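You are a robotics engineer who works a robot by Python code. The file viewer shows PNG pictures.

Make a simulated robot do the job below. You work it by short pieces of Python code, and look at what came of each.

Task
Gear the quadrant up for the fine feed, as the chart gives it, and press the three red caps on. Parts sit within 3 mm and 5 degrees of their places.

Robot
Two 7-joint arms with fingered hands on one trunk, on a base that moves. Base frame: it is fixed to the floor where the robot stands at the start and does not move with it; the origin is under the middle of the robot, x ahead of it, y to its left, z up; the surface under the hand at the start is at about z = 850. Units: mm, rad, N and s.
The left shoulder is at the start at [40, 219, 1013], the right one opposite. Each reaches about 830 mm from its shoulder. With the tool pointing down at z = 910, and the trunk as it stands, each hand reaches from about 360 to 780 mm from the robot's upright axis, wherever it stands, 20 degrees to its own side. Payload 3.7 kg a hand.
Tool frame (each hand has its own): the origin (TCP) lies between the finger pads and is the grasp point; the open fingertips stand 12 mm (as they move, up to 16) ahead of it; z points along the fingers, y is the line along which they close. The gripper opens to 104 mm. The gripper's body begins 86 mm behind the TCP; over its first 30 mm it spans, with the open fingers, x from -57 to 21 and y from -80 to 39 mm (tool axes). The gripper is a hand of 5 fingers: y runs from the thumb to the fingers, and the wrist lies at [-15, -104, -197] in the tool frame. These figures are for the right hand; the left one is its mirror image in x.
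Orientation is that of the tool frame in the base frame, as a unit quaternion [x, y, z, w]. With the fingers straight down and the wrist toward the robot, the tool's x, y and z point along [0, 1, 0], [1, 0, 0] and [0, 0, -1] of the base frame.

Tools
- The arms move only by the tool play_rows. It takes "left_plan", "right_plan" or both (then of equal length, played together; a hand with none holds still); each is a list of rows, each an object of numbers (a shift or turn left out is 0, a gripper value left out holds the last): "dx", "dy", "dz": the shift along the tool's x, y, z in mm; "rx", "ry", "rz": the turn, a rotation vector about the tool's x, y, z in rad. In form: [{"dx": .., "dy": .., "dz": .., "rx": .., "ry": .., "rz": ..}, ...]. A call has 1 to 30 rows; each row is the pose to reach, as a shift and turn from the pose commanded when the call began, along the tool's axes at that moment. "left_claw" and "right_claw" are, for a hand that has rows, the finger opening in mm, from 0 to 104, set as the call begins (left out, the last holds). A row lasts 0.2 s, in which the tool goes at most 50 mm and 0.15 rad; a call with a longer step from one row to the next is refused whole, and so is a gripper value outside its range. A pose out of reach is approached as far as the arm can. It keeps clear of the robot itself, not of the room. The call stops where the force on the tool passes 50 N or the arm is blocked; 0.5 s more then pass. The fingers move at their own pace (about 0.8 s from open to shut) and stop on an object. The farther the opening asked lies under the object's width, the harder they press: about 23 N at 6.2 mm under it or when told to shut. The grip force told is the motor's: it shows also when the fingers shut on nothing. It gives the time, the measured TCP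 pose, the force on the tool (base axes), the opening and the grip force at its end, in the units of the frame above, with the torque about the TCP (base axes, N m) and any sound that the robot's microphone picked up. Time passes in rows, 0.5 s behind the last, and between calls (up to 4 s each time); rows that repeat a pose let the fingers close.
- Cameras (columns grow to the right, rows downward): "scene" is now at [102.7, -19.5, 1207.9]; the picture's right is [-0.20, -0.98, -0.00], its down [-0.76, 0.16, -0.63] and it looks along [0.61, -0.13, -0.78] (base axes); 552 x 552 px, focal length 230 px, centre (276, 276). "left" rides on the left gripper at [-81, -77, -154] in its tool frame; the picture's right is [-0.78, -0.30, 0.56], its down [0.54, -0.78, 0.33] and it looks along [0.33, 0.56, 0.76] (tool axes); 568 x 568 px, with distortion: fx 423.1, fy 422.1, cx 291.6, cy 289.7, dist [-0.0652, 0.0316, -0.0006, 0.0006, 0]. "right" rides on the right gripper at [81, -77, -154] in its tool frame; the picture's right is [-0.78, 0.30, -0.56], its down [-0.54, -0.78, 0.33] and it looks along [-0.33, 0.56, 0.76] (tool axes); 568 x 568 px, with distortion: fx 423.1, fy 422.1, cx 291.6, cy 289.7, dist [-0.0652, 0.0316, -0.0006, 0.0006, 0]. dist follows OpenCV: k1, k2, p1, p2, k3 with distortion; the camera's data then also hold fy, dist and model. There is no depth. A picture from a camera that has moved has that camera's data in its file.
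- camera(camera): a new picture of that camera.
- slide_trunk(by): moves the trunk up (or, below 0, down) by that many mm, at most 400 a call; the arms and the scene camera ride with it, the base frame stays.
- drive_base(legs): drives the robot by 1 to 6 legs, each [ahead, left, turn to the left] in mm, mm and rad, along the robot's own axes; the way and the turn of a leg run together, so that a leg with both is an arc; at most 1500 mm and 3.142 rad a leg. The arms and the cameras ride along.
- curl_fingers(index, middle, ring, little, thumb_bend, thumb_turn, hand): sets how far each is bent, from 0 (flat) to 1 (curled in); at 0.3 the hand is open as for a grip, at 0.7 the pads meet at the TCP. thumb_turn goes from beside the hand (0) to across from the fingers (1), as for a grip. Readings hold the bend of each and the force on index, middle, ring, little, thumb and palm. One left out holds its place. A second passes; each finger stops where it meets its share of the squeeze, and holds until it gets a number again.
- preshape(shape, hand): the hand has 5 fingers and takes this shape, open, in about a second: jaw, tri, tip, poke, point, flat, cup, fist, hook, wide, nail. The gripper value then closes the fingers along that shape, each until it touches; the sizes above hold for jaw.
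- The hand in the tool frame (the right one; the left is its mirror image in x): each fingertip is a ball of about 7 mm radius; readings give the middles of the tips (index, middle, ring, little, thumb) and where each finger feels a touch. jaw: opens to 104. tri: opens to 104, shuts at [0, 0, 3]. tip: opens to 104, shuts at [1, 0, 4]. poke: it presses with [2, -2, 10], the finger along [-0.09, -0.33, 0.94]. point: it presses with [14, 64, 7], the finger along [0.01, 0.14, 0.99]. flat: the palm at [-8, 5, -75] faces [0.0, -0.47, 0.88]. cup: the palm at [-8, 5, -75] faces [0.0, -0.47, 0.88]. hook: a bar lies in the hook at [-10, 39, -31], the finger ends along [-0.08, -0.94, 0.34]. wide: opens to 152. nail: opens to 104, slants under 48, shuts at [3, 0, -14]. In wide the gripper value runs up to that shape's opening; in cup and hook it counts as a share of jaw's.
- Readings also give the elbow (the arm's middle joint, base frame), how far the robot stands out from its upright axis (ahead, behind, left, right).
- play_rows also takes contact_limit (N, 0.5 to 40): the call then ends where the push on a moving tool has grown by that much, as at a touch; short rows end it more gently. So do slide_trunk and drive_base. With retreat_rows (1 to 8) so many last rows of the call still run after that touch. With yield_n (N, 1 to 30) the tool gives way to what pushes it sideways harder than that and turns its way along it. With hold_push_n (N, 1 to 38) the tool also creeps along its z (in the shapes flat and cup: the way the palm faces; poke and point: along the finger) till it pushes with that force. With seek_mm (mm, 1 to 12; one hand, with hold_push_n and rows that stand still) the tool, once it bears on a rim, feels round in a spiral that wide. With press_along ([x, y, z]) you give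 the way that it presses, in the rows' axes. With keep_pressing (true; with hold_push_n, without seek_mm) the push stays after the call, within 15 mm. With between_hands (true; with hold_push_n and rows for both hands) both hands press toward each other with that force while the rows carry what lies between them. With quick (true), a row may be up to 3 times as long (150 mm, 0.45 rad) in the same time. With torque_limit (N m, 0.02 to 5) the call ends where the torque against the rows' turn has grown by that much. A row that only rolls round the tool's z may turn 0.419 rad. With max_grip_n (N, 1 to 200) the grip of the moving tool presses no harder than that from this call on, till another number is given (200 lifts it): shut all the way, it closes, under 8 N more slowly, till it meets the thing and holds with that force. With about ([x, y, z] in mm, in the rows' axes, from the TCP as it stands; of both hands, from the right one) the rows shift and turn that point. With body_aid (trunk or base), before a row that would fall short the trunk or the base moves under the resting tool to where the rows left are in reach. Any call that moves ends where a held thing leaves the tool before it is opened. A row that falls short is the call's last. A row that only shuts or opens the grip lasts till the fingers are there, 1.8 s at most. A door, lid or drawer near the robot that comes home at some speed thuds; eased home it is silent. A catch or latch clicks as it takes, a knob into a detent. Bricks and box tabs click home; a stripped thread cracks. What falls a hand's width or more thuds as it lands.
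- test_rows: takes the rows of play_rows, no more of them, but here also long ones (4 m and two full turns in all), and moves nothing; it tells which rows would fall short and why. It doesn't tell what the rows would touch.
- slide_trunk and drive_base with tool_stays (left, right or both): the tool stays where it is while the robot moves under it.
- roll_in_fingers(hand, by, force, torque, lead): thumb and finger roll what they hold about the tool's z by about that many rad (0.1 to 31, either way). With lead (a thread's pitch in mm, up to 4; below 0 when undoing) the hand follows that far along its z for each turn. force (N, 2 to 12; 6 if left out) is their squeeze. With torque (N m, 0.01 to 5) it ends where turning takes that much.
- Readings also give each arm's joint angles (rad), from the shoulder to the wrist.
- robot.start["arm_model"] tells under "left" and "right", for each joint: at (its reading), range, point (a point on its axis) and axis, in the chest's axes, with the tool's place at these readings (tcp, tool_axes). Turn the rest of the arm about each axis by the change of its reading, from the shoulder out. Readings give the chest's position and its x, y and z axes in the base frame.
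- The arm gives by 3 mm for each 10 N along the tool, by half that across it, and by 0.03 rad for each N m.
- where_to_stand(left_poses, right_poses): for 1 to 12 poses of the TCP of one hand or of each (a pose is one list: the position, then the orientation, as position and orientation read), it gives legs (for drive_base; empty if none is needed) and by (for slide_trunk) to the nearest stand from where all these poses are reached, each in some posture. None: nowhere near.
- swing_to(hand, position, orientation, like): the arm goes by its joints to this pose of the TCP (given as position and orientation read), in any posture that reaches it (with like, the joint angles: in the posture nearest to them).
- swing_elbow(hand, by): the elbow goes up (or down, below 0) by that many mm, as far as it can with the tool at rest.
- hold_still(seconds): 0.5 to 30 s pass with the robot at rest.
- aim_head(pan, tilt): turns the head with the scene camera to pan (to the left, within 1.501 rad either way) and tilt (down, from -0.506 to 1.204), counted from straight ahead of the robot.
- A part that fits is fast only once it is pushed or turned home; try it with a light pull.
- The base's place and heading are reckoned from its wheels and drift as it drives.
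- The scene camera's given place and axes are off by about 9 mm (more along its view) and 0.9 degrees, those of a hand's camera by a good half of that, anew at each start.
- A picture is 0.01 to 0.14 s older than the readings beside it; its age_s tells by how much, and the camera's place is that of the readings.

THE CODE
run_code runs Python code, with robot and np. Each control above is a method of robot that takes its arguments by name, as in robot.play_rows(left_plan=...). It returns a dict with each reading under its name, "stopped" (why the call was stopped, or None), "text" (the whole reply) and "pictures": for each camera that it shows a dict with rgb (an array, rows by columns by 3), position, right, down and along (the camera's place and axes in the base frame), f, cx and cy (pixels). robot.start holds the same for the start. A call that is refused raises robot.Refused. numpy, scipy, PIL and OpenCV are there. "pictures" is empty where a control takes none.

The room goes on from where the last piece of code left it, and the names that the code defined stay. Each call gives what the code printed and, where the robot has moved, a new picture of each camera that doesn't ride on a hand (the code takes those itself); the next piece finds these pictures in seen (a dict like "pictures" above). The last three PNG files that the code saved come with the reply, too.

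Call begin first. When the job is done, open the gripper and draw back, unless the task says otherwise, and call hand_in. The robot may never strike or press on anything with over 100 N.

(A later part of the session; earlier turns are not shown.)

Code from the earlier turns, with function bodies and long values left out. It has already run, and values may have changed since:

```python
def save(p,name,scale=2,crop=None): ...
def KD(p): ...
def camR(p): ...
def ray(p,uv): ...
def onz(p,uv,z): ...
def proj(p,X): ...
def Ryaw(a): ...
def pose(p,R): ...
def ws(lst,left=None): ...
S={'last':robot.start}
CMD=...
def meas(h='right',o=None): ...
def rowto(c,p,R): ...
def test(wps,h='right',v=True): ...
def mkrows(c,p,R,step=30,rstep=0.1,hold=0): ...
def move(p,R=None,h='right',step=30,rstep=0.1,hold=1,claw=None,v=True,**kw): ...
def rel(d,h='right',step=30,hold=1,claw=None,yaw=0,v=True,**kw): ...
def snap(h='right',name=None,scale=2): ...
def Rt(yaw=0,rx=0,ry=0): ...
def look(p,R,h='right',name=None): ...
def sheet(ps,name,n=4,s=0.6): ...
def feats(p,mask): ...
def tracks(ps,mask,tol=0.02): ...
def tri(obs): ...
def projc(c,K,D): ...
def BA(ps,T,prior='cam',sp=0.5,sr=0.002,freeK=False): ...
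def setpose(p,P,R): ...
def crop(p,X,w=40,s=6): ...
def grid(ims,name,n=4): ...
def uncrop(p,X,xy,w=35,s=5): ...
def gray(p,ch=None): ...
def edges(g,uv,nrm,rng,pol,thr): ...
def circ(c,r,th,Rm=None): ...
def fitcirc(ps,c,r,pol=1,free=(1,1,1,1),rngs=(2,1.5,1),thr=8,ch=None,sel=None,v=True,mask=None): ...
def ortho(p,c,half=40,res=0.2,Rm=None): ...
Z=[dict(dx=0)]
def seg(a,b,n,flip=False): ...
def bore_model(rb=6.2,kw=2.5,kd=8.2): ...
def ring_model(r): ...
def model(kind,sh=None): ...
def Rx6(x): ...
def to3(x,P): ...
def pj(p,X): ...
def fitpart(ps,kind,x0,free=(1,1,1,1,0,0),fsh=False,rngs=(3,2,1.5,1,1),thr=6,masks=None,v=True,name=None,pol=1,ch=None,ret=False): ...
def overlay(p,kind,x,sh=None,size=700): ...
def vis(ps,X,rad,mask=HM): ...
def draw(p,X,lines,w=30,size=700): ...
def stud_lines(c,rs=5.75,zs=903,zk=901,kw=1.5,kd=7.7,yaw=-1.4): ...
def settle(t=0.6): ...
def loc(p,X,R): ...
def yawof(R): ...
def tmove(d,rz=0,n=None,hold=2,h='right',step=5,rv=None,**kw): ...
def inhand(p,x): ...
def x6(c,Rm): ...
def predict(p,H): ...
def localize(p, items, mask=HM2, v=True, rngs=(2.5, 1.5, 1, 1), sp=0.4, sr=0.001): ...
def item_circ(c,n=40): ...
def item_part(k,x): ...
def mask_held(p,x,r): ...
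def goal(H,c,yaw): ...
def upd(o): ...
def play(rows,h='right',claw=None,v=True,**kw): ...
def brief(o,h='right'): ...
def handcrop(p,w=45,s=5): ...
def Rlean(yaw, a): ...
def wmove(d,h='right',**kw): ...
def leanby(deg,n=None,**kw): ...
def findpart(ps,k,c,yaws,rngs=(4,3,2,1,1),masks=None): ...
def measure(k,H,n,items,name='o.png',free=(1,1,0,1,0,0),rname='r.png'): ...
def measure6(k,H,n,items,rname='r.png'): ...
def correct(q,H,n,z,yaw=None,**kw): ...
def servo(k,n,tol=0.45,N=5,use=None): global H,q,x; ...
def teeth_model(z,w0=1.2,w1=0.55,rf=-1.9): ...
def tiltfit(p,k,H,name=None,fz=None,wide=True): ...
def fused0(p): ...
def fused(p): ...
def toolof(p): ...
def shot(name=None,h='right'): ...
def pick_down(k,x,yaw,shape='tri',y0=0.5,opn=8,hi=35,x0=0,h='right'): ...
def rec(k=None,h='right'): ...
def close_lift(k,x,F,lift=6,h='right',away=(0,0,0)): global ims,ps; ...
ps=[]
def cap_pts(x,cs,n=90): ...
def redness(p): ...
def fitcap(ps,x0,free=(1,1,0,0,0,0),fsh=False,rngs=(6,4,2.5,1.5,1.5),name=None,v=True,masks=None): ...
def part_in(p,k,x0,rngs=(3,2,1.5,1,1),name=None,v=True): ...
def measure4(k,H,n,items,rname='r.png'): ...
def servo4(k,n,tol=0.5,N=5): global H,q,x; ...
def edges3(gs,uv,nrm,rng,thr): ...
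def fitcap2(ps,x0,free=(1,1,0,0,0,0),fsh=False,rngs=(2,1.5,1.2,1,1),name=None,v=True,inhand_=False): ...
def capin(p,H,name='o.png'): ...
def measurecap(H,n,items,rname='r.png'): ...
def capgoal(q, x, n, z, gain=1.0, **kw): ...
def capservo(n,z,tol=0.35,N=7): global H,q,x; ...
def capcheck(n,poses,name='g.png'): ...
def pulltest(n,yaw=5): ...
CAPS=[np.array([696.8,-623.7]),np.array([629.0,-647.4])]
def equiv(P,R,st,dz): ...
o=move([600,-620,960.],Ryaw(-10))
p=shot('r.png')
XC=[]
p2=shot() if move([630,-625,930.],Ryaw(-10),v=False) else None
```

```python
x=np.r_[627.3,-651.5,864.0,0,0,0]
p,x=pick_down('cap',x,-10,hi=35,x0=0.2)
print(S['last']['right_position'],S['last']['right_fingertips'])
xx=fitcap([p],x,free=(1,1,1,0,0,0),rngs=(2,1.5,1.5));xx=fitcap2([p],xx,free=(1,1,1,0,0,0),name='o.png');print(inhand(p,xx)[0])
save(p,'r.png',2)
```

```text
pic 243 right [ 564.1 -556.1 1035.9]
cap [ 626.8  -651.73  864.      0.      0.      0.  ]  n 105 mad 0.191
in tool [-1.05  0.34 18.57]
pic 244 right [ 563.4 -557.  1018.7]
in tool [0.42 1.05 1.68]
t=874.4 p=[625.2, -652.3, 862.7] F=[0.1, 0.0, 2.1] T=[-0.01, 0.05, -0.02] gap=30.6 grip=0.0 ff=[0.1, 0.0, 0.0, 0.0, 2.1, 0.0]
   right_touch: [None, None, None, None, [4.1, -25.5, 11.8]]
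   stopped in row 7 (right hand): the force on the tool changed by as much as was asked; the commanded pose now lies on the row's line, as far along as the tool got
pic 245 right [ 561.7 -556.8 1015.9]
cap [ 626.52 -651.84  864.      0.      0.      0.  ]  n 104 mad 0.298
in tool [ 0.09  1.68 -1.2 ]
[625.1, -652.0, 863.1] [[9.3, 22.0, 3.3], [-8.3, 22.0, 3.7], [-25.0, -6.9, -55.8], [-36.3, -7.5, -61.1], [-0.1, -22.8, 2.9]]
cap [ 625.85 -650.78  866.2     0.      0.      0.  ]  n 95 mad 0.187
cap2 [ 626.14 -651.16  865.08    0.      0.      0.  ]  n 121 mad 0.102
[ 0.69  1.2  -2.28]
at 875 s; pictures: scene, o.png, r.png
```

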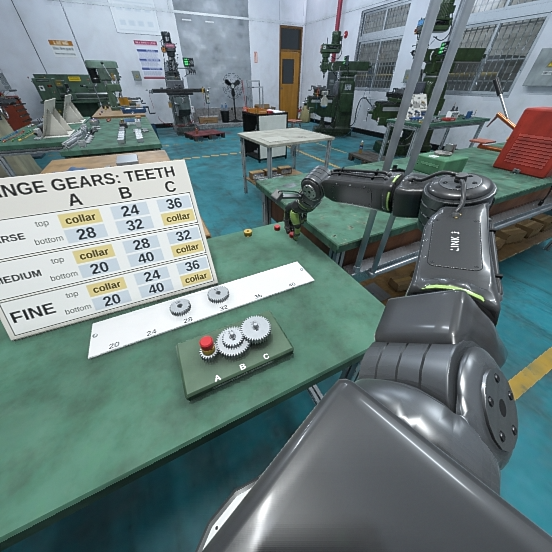

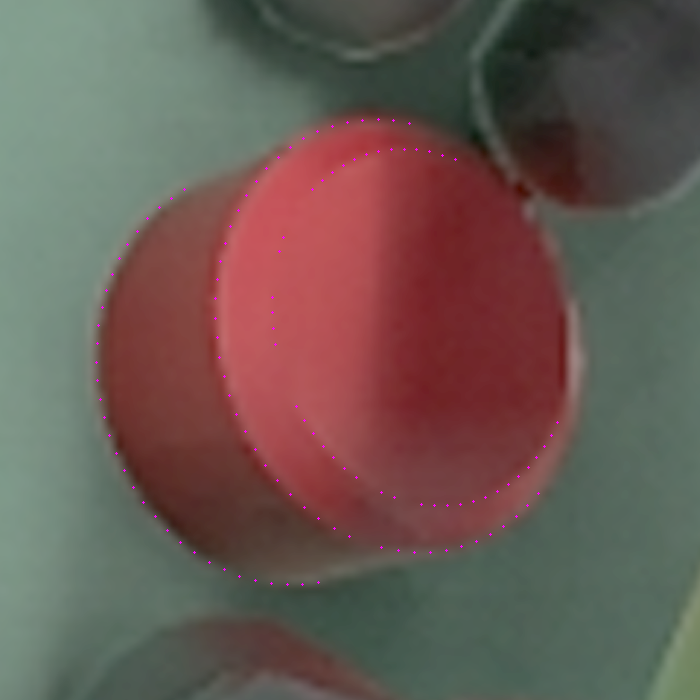

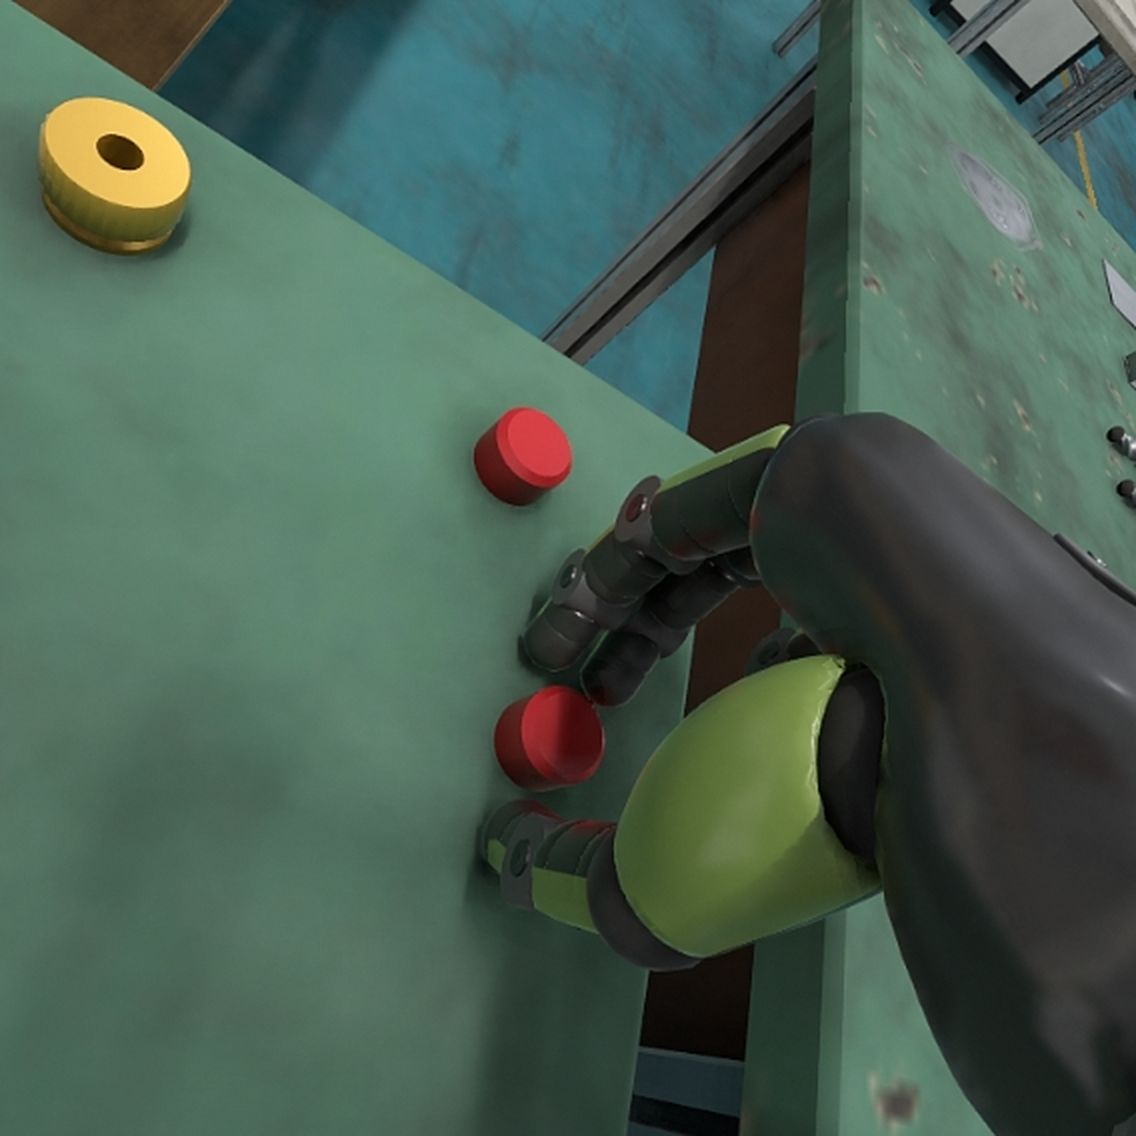

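```python
x[2]=864.5
H=close_lift('cap',x,5,6)
x,H=capin(ps[-1],H);print(x,H[0])
```

```text
t=877.5 p=[625.0, -652.0, 863.0] F=[0.08, -0.06, 1.79] T=[0.01, 0.0, -0.02] gap=14.2 grip=5.1 ff=[2.7, 3.4, 0.0, 0.0, 7.0, 0.1]
   right_touch: [[6.3, 10.3, 4.1], [-6.1, 9.8, 3.9], None, None, [-0.8, -12.0, 5.0]]
pic 246 right [ 561.4 -556.9 1015.8]
    878.0 14.2 [2.7, 3.2, 0.0, 0.1, 7.2, 0.1] [[6.0, 9.5, 4.1], [-5.9, 10.1, 3.7], None, None, [0.4, -12.6, 4.6]] [0.11, -0.4, 2.61]
cap [ 626.49 -651.77  864.5     0.      0.      0.  ]  n 87 mad 0.317
closed [ 0.21  1.71 -1.75] [9.58 0.38 0.19]
pic 247 right [ 561.2 -556.4 1022. ]
    879.7 14.4 [2.5, 2.8, 0.0, 0.0, 5.3, 0.1] [[6.3, 9.9, 4.0], [-6.1, 10.2, 4.0], None, None, [-0.1, -10.2, 3.0]] [-0.07, 0.35, -0.11]
pic 248 right [ 561.2 -556.4 1022. ]
    882.3 14.4 [2.5, 2.8, 0.0, 0.1, 5.2, 0.0] [[6.0, 10.4, 3.6], [-5.4, 9.0, 4.3], None, None, [0.1, -10.4, 3.4]] [-0.08, -0.07, -0.02]
lifted [ 0.1   1.98 -1.75] [9.58 0.38 0.19]
lifted [ 0.1   1.84 -1.75] [9.58 0.38 0.19]
[ 625.51 -650.88  870.18   -0.05    0.4     0.98] [ 0.32  1.72 -1.75]
at 882 s; pictures: scene, g.png, o.png
```

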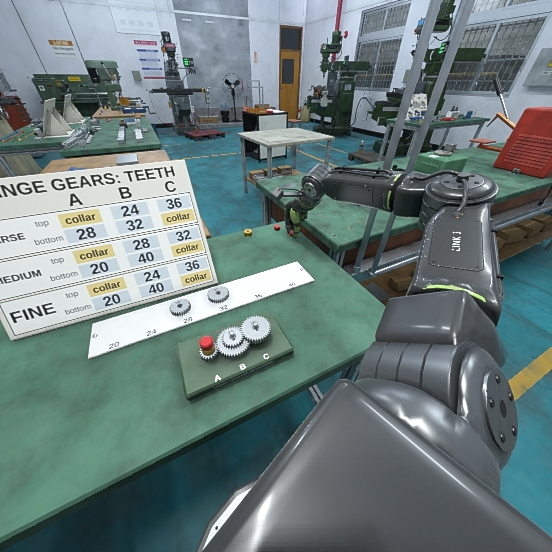

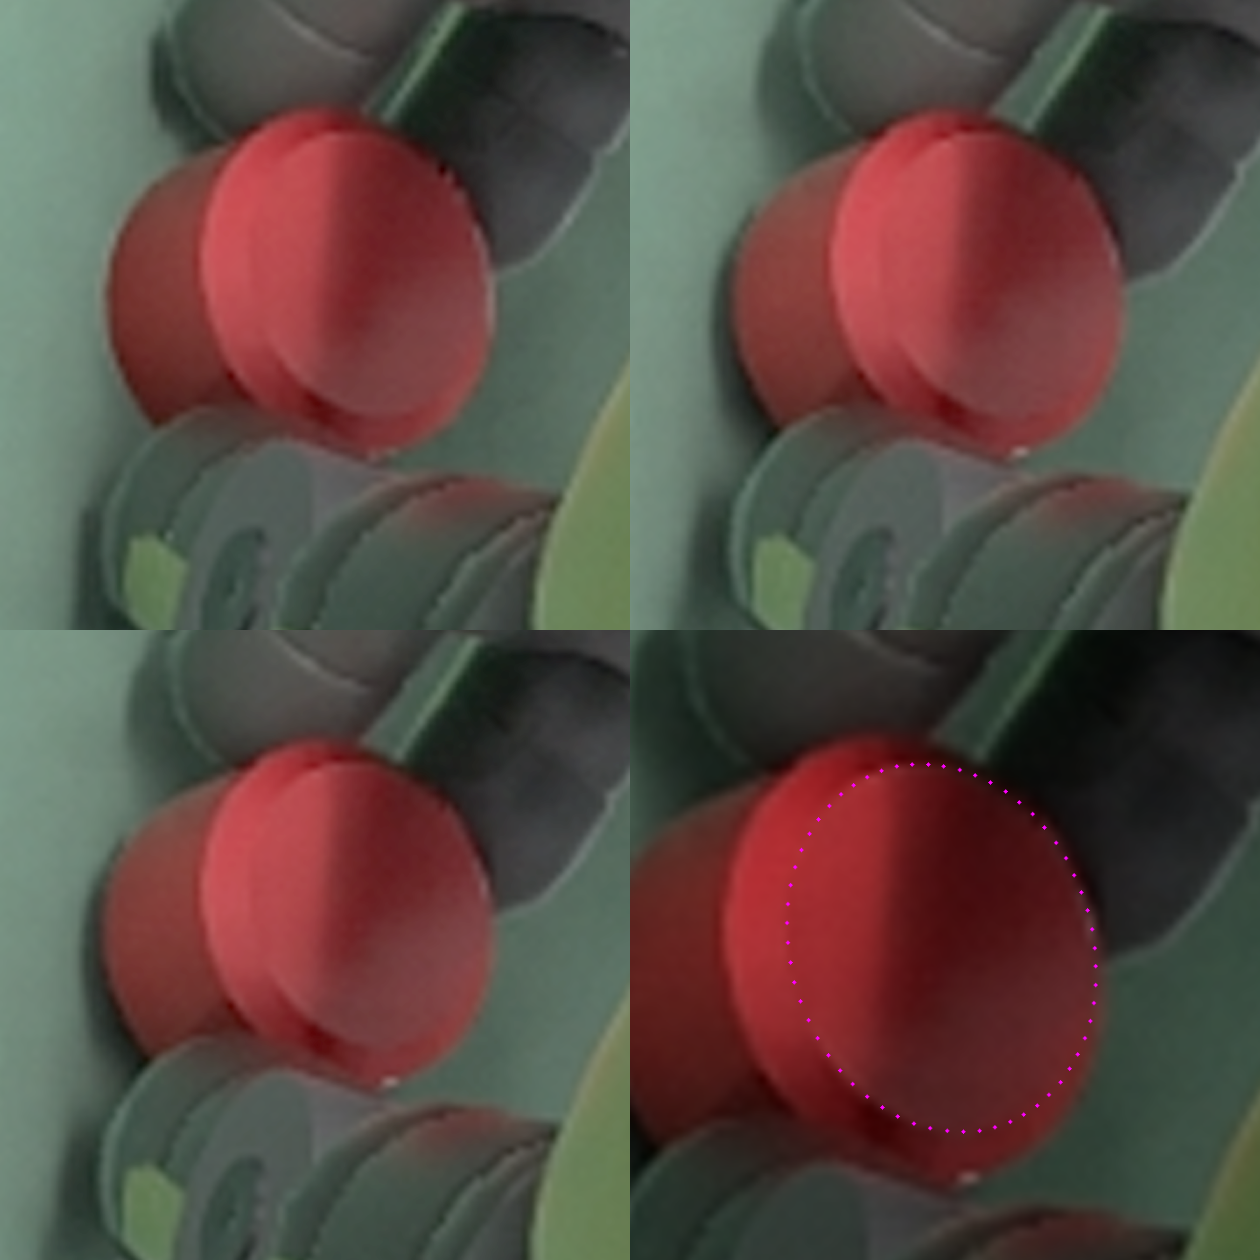

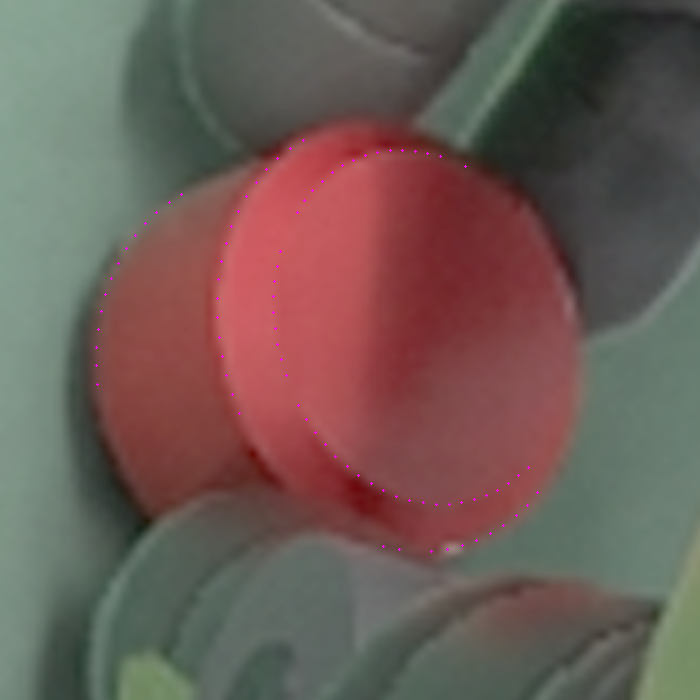

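```python
def stage(P,yaw,via=None):
    global x,H,p
    t,R=meas('right')
    move(np.r_[t[:2],881],None,step=4,v=False)
    o=move(np.r_[P,881],Ryaw(yaw),step=13,rstep=0.03)
    p=shot('r.png');x,H=capin(p,H);print(x,H[0])
stage([455,-440],-5)
```

```text
t=888.9 p=[456.0, -441.1, 882.5] F=[0.4, 0.4, 0.0] T=[-0.01, -0.02, -0.01] gap=14.8 grip=4.9 ff=[2.4, 2.9, 0.0, 0.0, 5.1, 0.0]
   right_touch: [[6.0, 10.4, 4.8], [-5.7, 9.9, 4.4], None, None, [-0.8, -10.4, 2.8]]
pic 249 right [ 386.4 -352.9 1036.8]
[ 457.74 -441.27  884.38    4.75    0.58    1.  ] [ 0.04  1.45 -1.75]
at 890 s; pictures: scene, r.png, o.png
```

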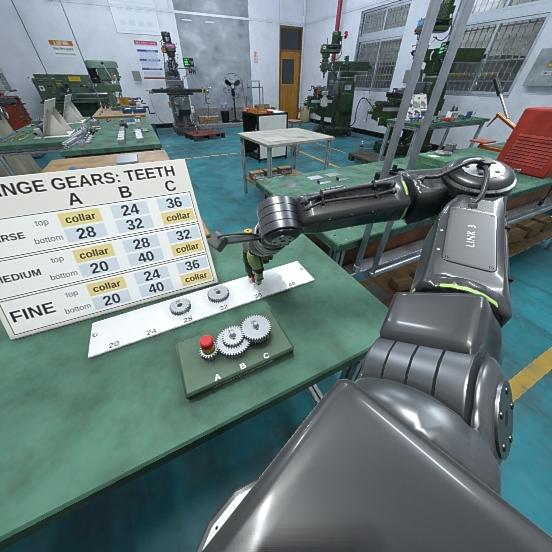

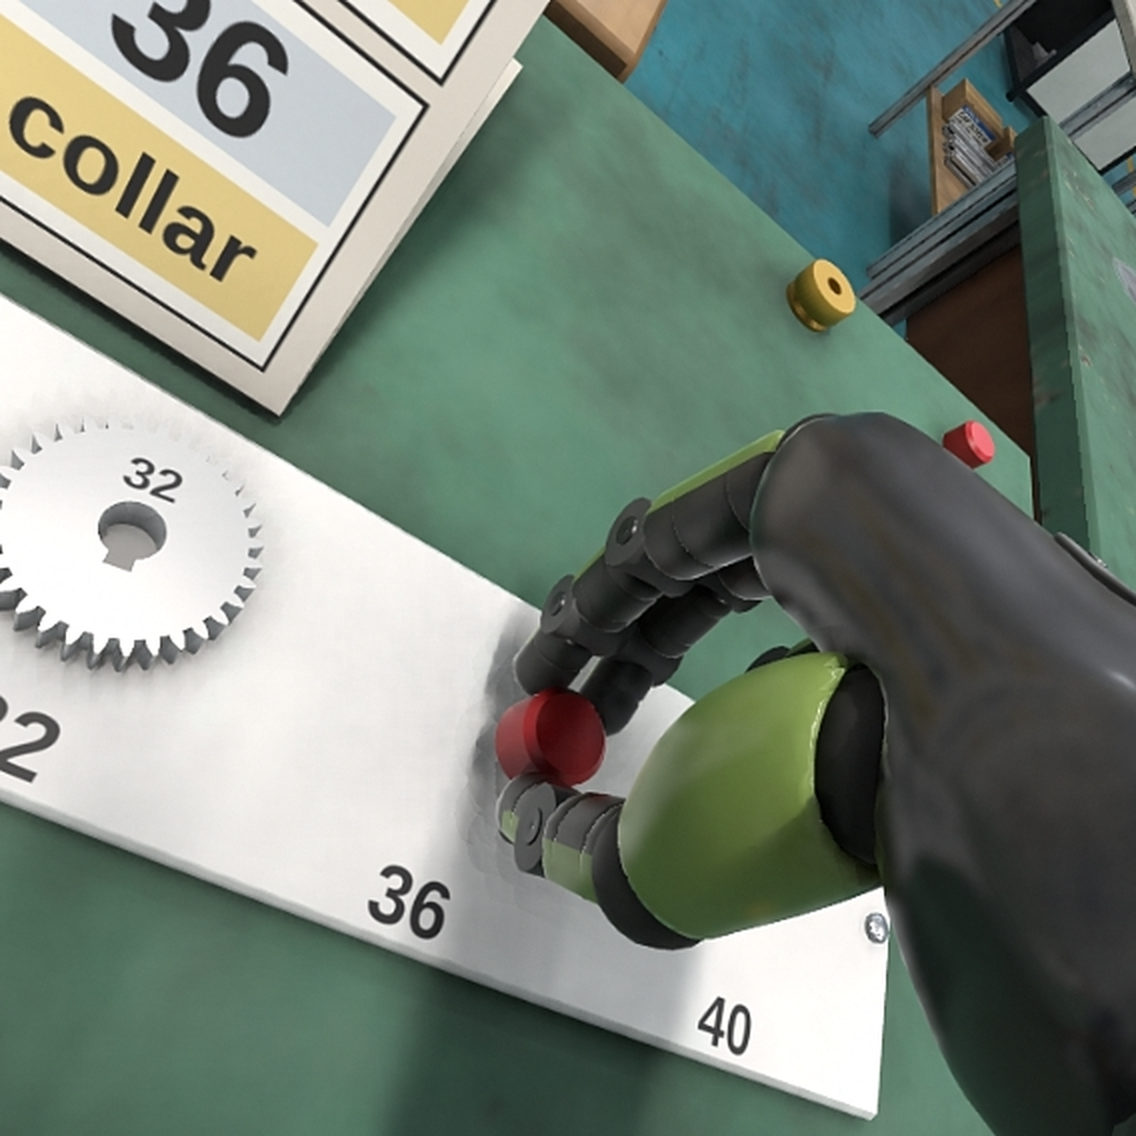

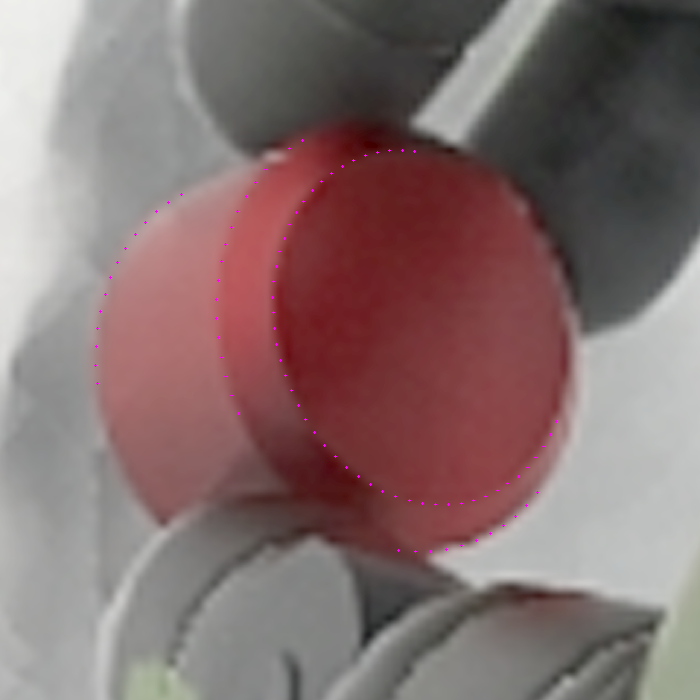

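```python
def setdown():
    wmove((0,0,-9),step=3,v=False)
    o=wmove((0,0,-8),step=0.7,hold=0,contact_limit=1.5)
    assert o['stopped']
    play(Z*5,claw=34,v=False);wmove((0,0,30),step=6,v=False)
    p=shot('r.png');return p
p=setdown()
ST1=fitcap([p],np.r_[457.7,-441.3,870.5,0,0,0])
move([560,-560,910],Ryaw(-10),v=False)
x=np.r_[695.3,-628.5,864.5,0,0,0]
p,x=pick_down('cap',x,-10,hi=35,x0=0.2)
print(S['last']['right_position'],S['last']['right_fingertips'],S['last']['right_joint angles'])
xx=fitcap([p],x,free=(1,1,1,0,0,0),rngs=(2,1.5,1.5));xx=fitcap2([p],xx,free=(1,1,1,0,0,0),name='o.png');print(inhand(p,xx)[0])
save(p,'r2.png',2)
```

```text
t=893.4 p=[456.5, -440.3, 868.0] F=[0.2, 0.3, 0.3] T=[-0.04, 0.01, 0.02] gap=11.8 grip=4.9 ff=[2.8, 2.9, 0.0, 0.0, 5.3, 0.0]
   right_touch: [[6.0, 9.8, 3.9], [-5.6, 9.8, 4.3], None, None, [-0.6, -10.0, 4.2]]
   stopped in row 11 (right hand): the force on the tool changed by as much as was asked; the commanded pose now lies on the row's line, as far along as the tool got
pic 250 right [ 384.5 -351.9 1052.7]
cap [ 457.63 -439.99  870.5     0.      0.      0.  ]  n 79 mad 0.198
pic 251 right [ 633.9 -535.1 1037. ]
cap [ 693.76 -628.4   864.5     0.      0.      0.  ]  n 102 mad 0.115
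in tool [-0.2  -0.83 17.23]
pic 252 right [ 631.5 -536.  1023.3]
in tool [0.27 0.4  3.4 ]
t=908.6 p=[693.1, -628.0, 863.1] F=[0.2, 0.3, -0.7] T=[-0.02, 0.0, 0.03] gap=31.6 grip=0.1 ff=[0.0, 0.1, 0.1, 0.0, 0.0, 0.0]
   stopped in row 10 (right hand): the force on the tool changed by as much as was asked; the commanded pose now lies on the row's line, as far along as the tool got
pic 253 right [ 632.9 -534.2 1016.5]
cap [ 694.58 -628.78  864.5     0.      0.      0.  ]  n 104 mad 0.205
in tool [-0.67  0.94 -2.01]
[693.1, -628.0, 863.1] [[9.0, 22.6, 3.4], [-9.5, 21.4, 3.1], [-24.4, -6.9, -55.2], [-35.9, -7.7, -62.2], [-0.7, -23.4, 3.2]] [-1.037, 2.138, 0.658, 1.012, 1.787, -0.757, 0.449]
cap [ 694.48 -628.61  864.84    0.      0.      0.  ]  n 106 mad 0.217
cap2 [ 694.38 -628.32  865.09    0.      0.      0.  ]  n 120 mad 0.101
[-0.26  0.66 -2.6 ]
at 909 s; pictures: scene, r.png, o.png, r2.png
```

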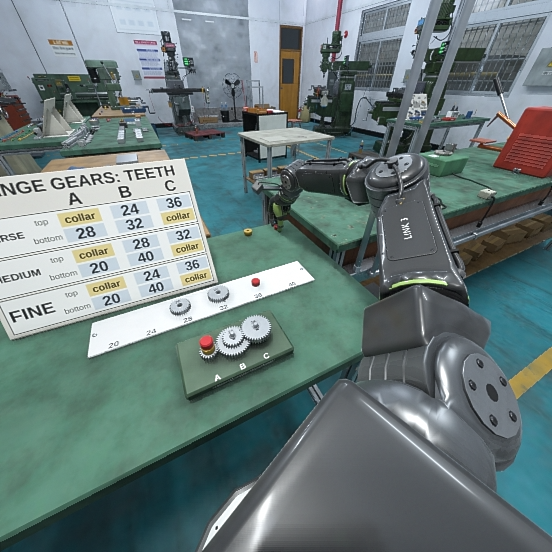

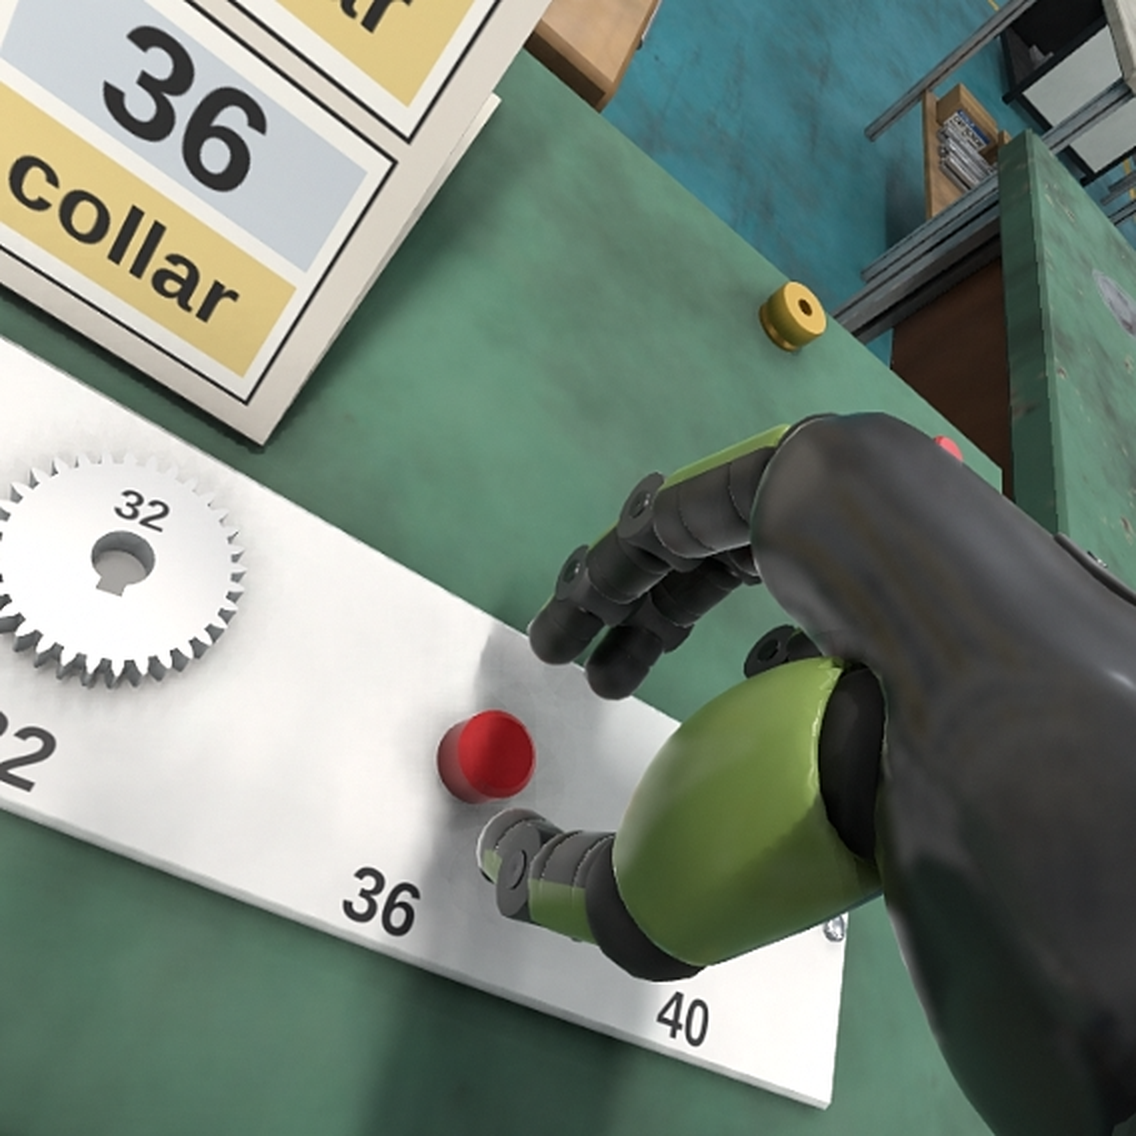

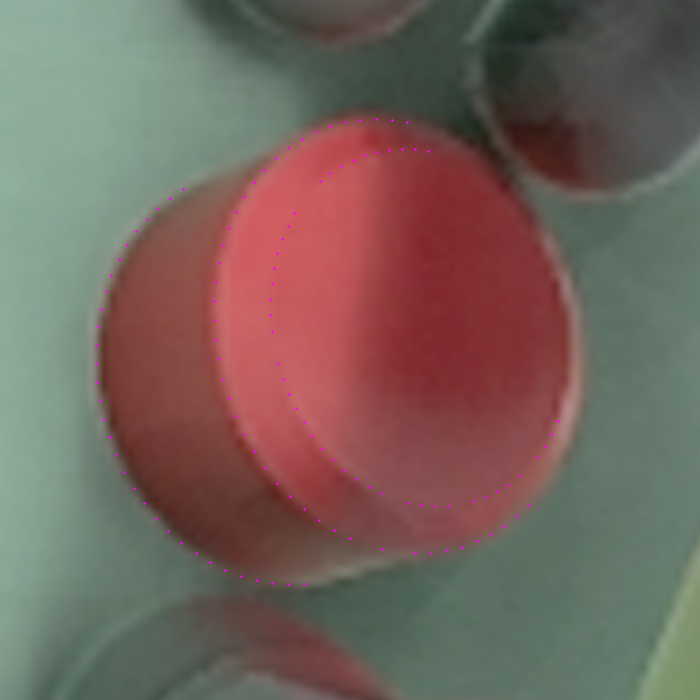

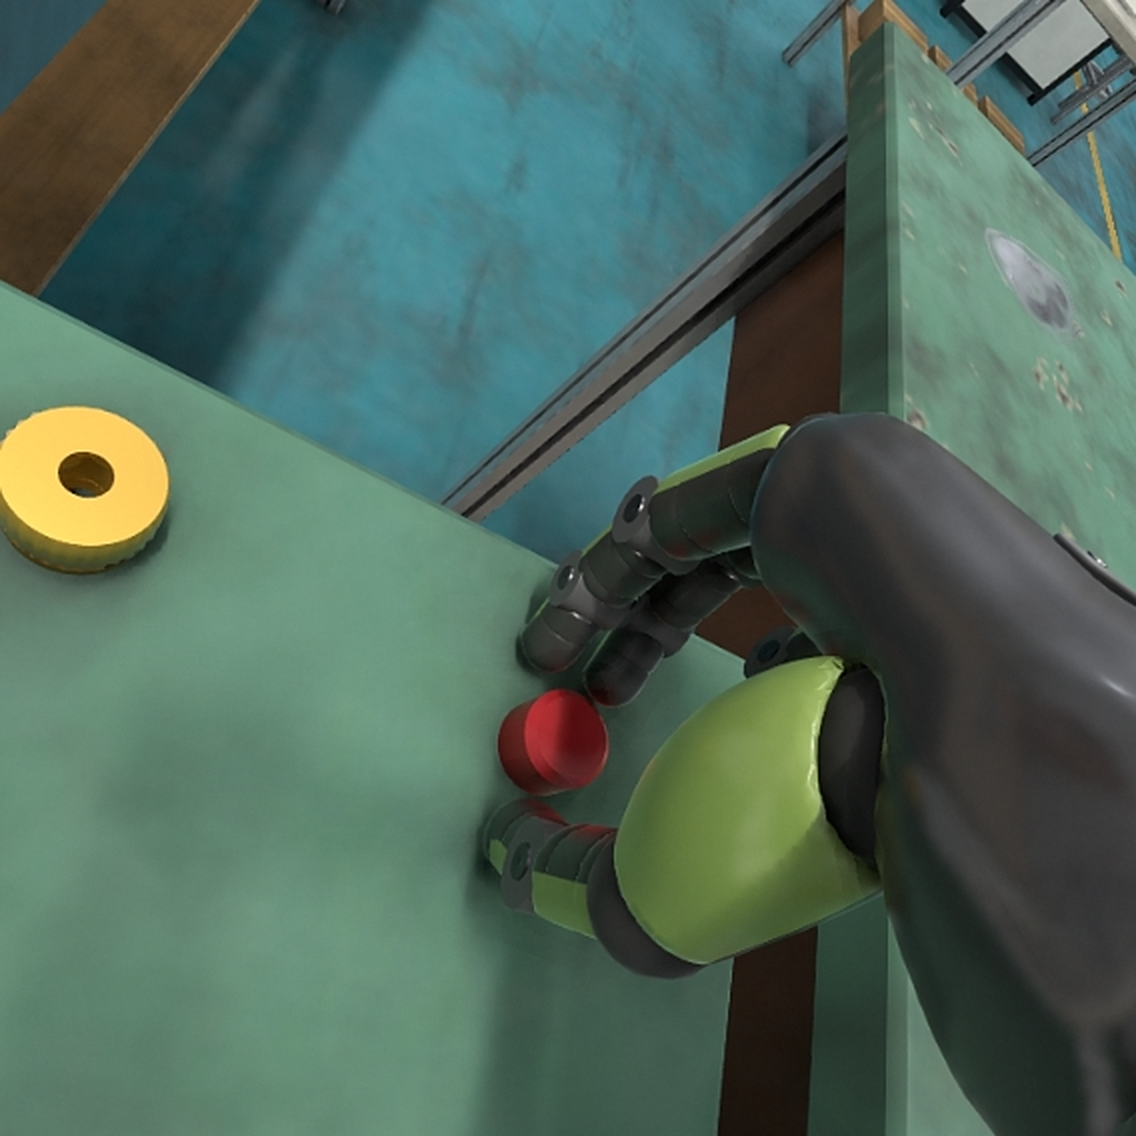

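```python
H=close_lift('cap',x,5,6)
x,H=capin(ps[-1],H);print(x,H[0])
```

```text
t=912.2 p=[692.7, -628.2, 863.0] F=[0.22, 0.14, 2.25] T=[0.01, 0.05, -0.04] gap=14.9 grip=5.1 ff=[2.4, 2.4, 0.0, 0.0, 6.3, 0.0]
   right_touch: [[6.4, 8.7, 4.4], [-6.1, 9.7, 3.5], None, None, [0.0, -13.7, 4.9]]
pic 254 right [ 632.4 -534.4 1016.4]
    912.9 14.9 [2.4, 2.5, 0.0, 0.1, 6.6, 0.0] [[5.9, 8.9, 4.0], [-6.5, 10.5, 4.1], None, None, [0.1, -12.5, 5.7]] [0.29, 0.09, 2.8]
cap [ 693.91 -629.74  864.5     0.      0.      0.  ]  n 87 mad 0.302
closed [-1.48  0.86 -2.12] [ 9.95 -0.06 -0.25]
pic 255 right [ 632.2 -535.3 1021.7]
    914.6 14.8 [2.3, 2.1, 0.1, 0.1, 4.3, 0.0] [[6.5, 8.8, 4.4], [-7.4, 10.0, 3.5], None, None, [-0.9, -12.1, 2.6]] [0.21, -0.12, -0.3]
pic 256 right [ 632.2 -535.3 1021.6]
    917.2 14.8 [2.4, 2.2, 0.1, 0.0, 4.3, 0.1] [[6.5, 8.1, 3.8], [-7.2, 10.0, 3.9], None, None, [-1.6, -10.7, 3.1]] [0.04, 0.1, 0.11]
lifted [-1.03  0.17 -2.12] [ 9.95 -0.06 -0.25]
lifted [-1.03  0.15 -2.12] [ 9.95 -0.06 -0.25]
[ 693.64 -629.96  868.88    0.03    0.52   -0.99] [-1.28  0.37 -2.12]
at 917 s; pictures: scene, g.png, o.png
```

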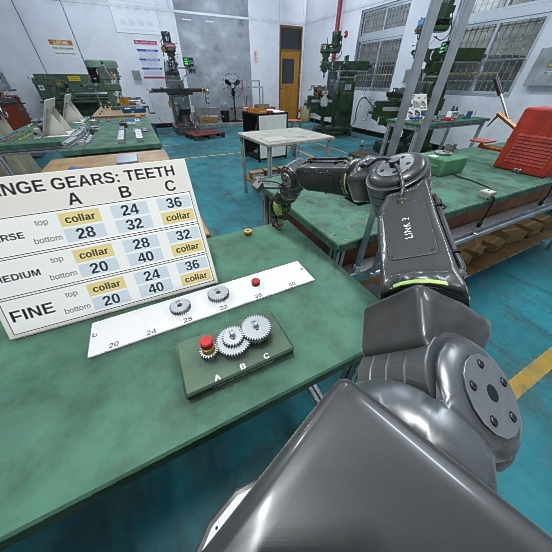

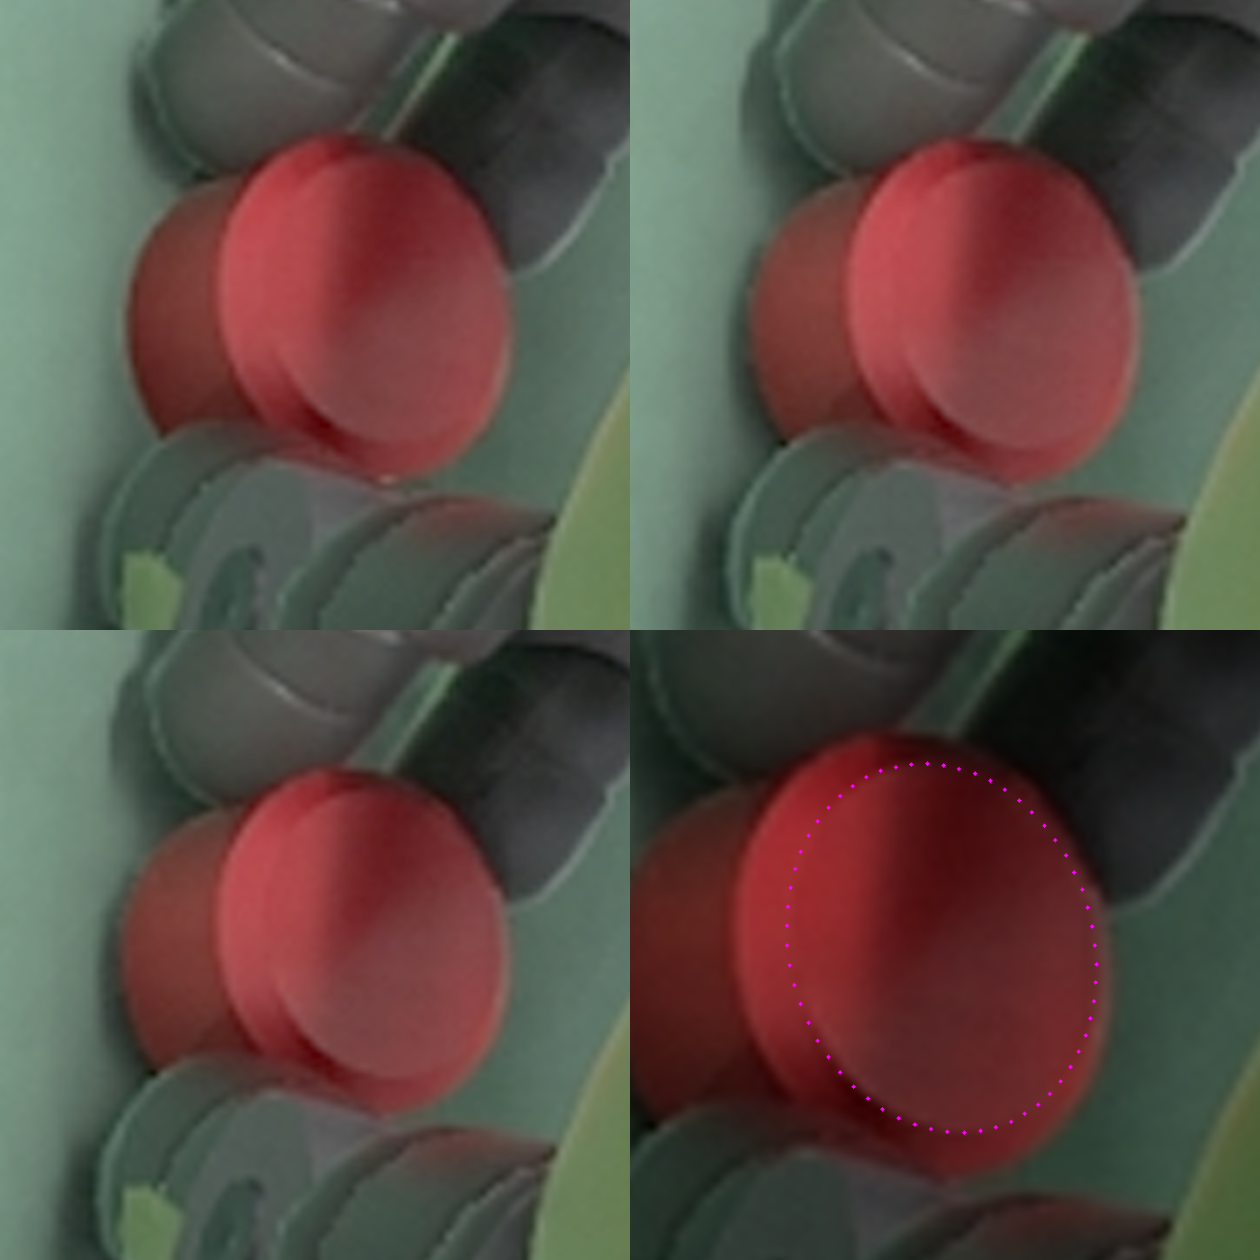

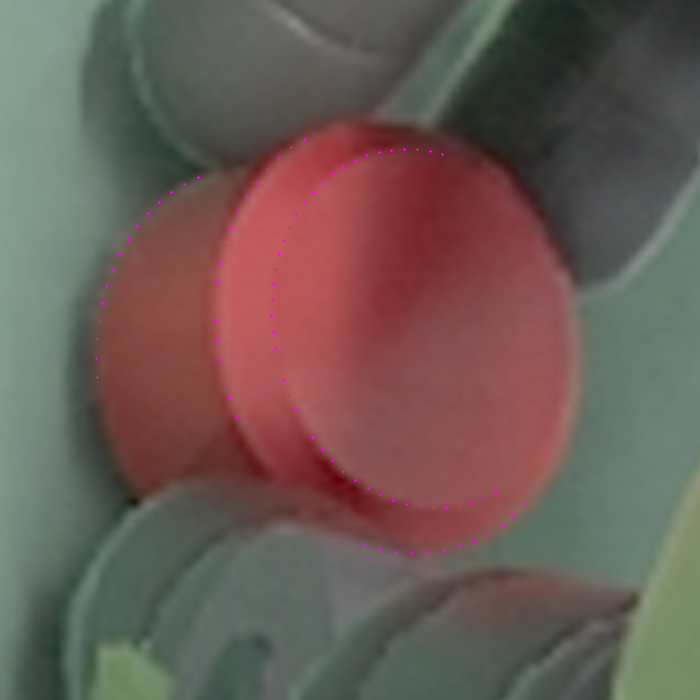

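```python
stage([455,-505],-5)
if abs(H[0][0])<4 and np.hypot(x[4],x[5])<5:
    p=setdown()
    ST2=fitcap([p],np.r_[x[:2],870.5,0,0,0])
```

```text
t=923.8 p=[456.8, -503.3, 880.1] F=[-0.4, -0.5, -1.3] T=[0.0, 0.02, 0.04] gap=14.7 grip=5.5 ff=[2.7, 3.2, 0.0, 0.0, 5.0, 0.0]
   right_touch: [[4.7, 7.7, 4.6], [-6.9, 8.6, 3.9], None, None, [-0.9, -10.8, 3.2]]
pic 257 right [ 384.4 -416.3 1034.2]
[ 455.61 -505.89  882.54    4.73   -0.2    -1.29] [-1.42  0.22 -2.12]
t=927.4 p=[455.8, -505.5, 867.6] F=[-0.1, 0.2, -1.1] T=[0.02, -0.02, 0.03] gap=15.1 grip=5.1 ff=[2.6, 3.2, 0.0, 0.0, 5.0, 0.0]
   right_touch: [[5.1, 7.7, 4.1], [-7.3, 10.4, 4.0], None, None, [-0.5, -11.7, 3.1]]
   stopped in row 7 (right hand): the force on the tool changed by as much as was asked; the commanded pose now lies on the row's line, as far along as the tool got
pic 258 right [ 385.3 -417.  1052.3]
cap [ 455.87 -507.6   870.5     0.      0.      0.  ]  n 92 mad 0.196
at 932 s; pictures: scene, o.png, r.png
```

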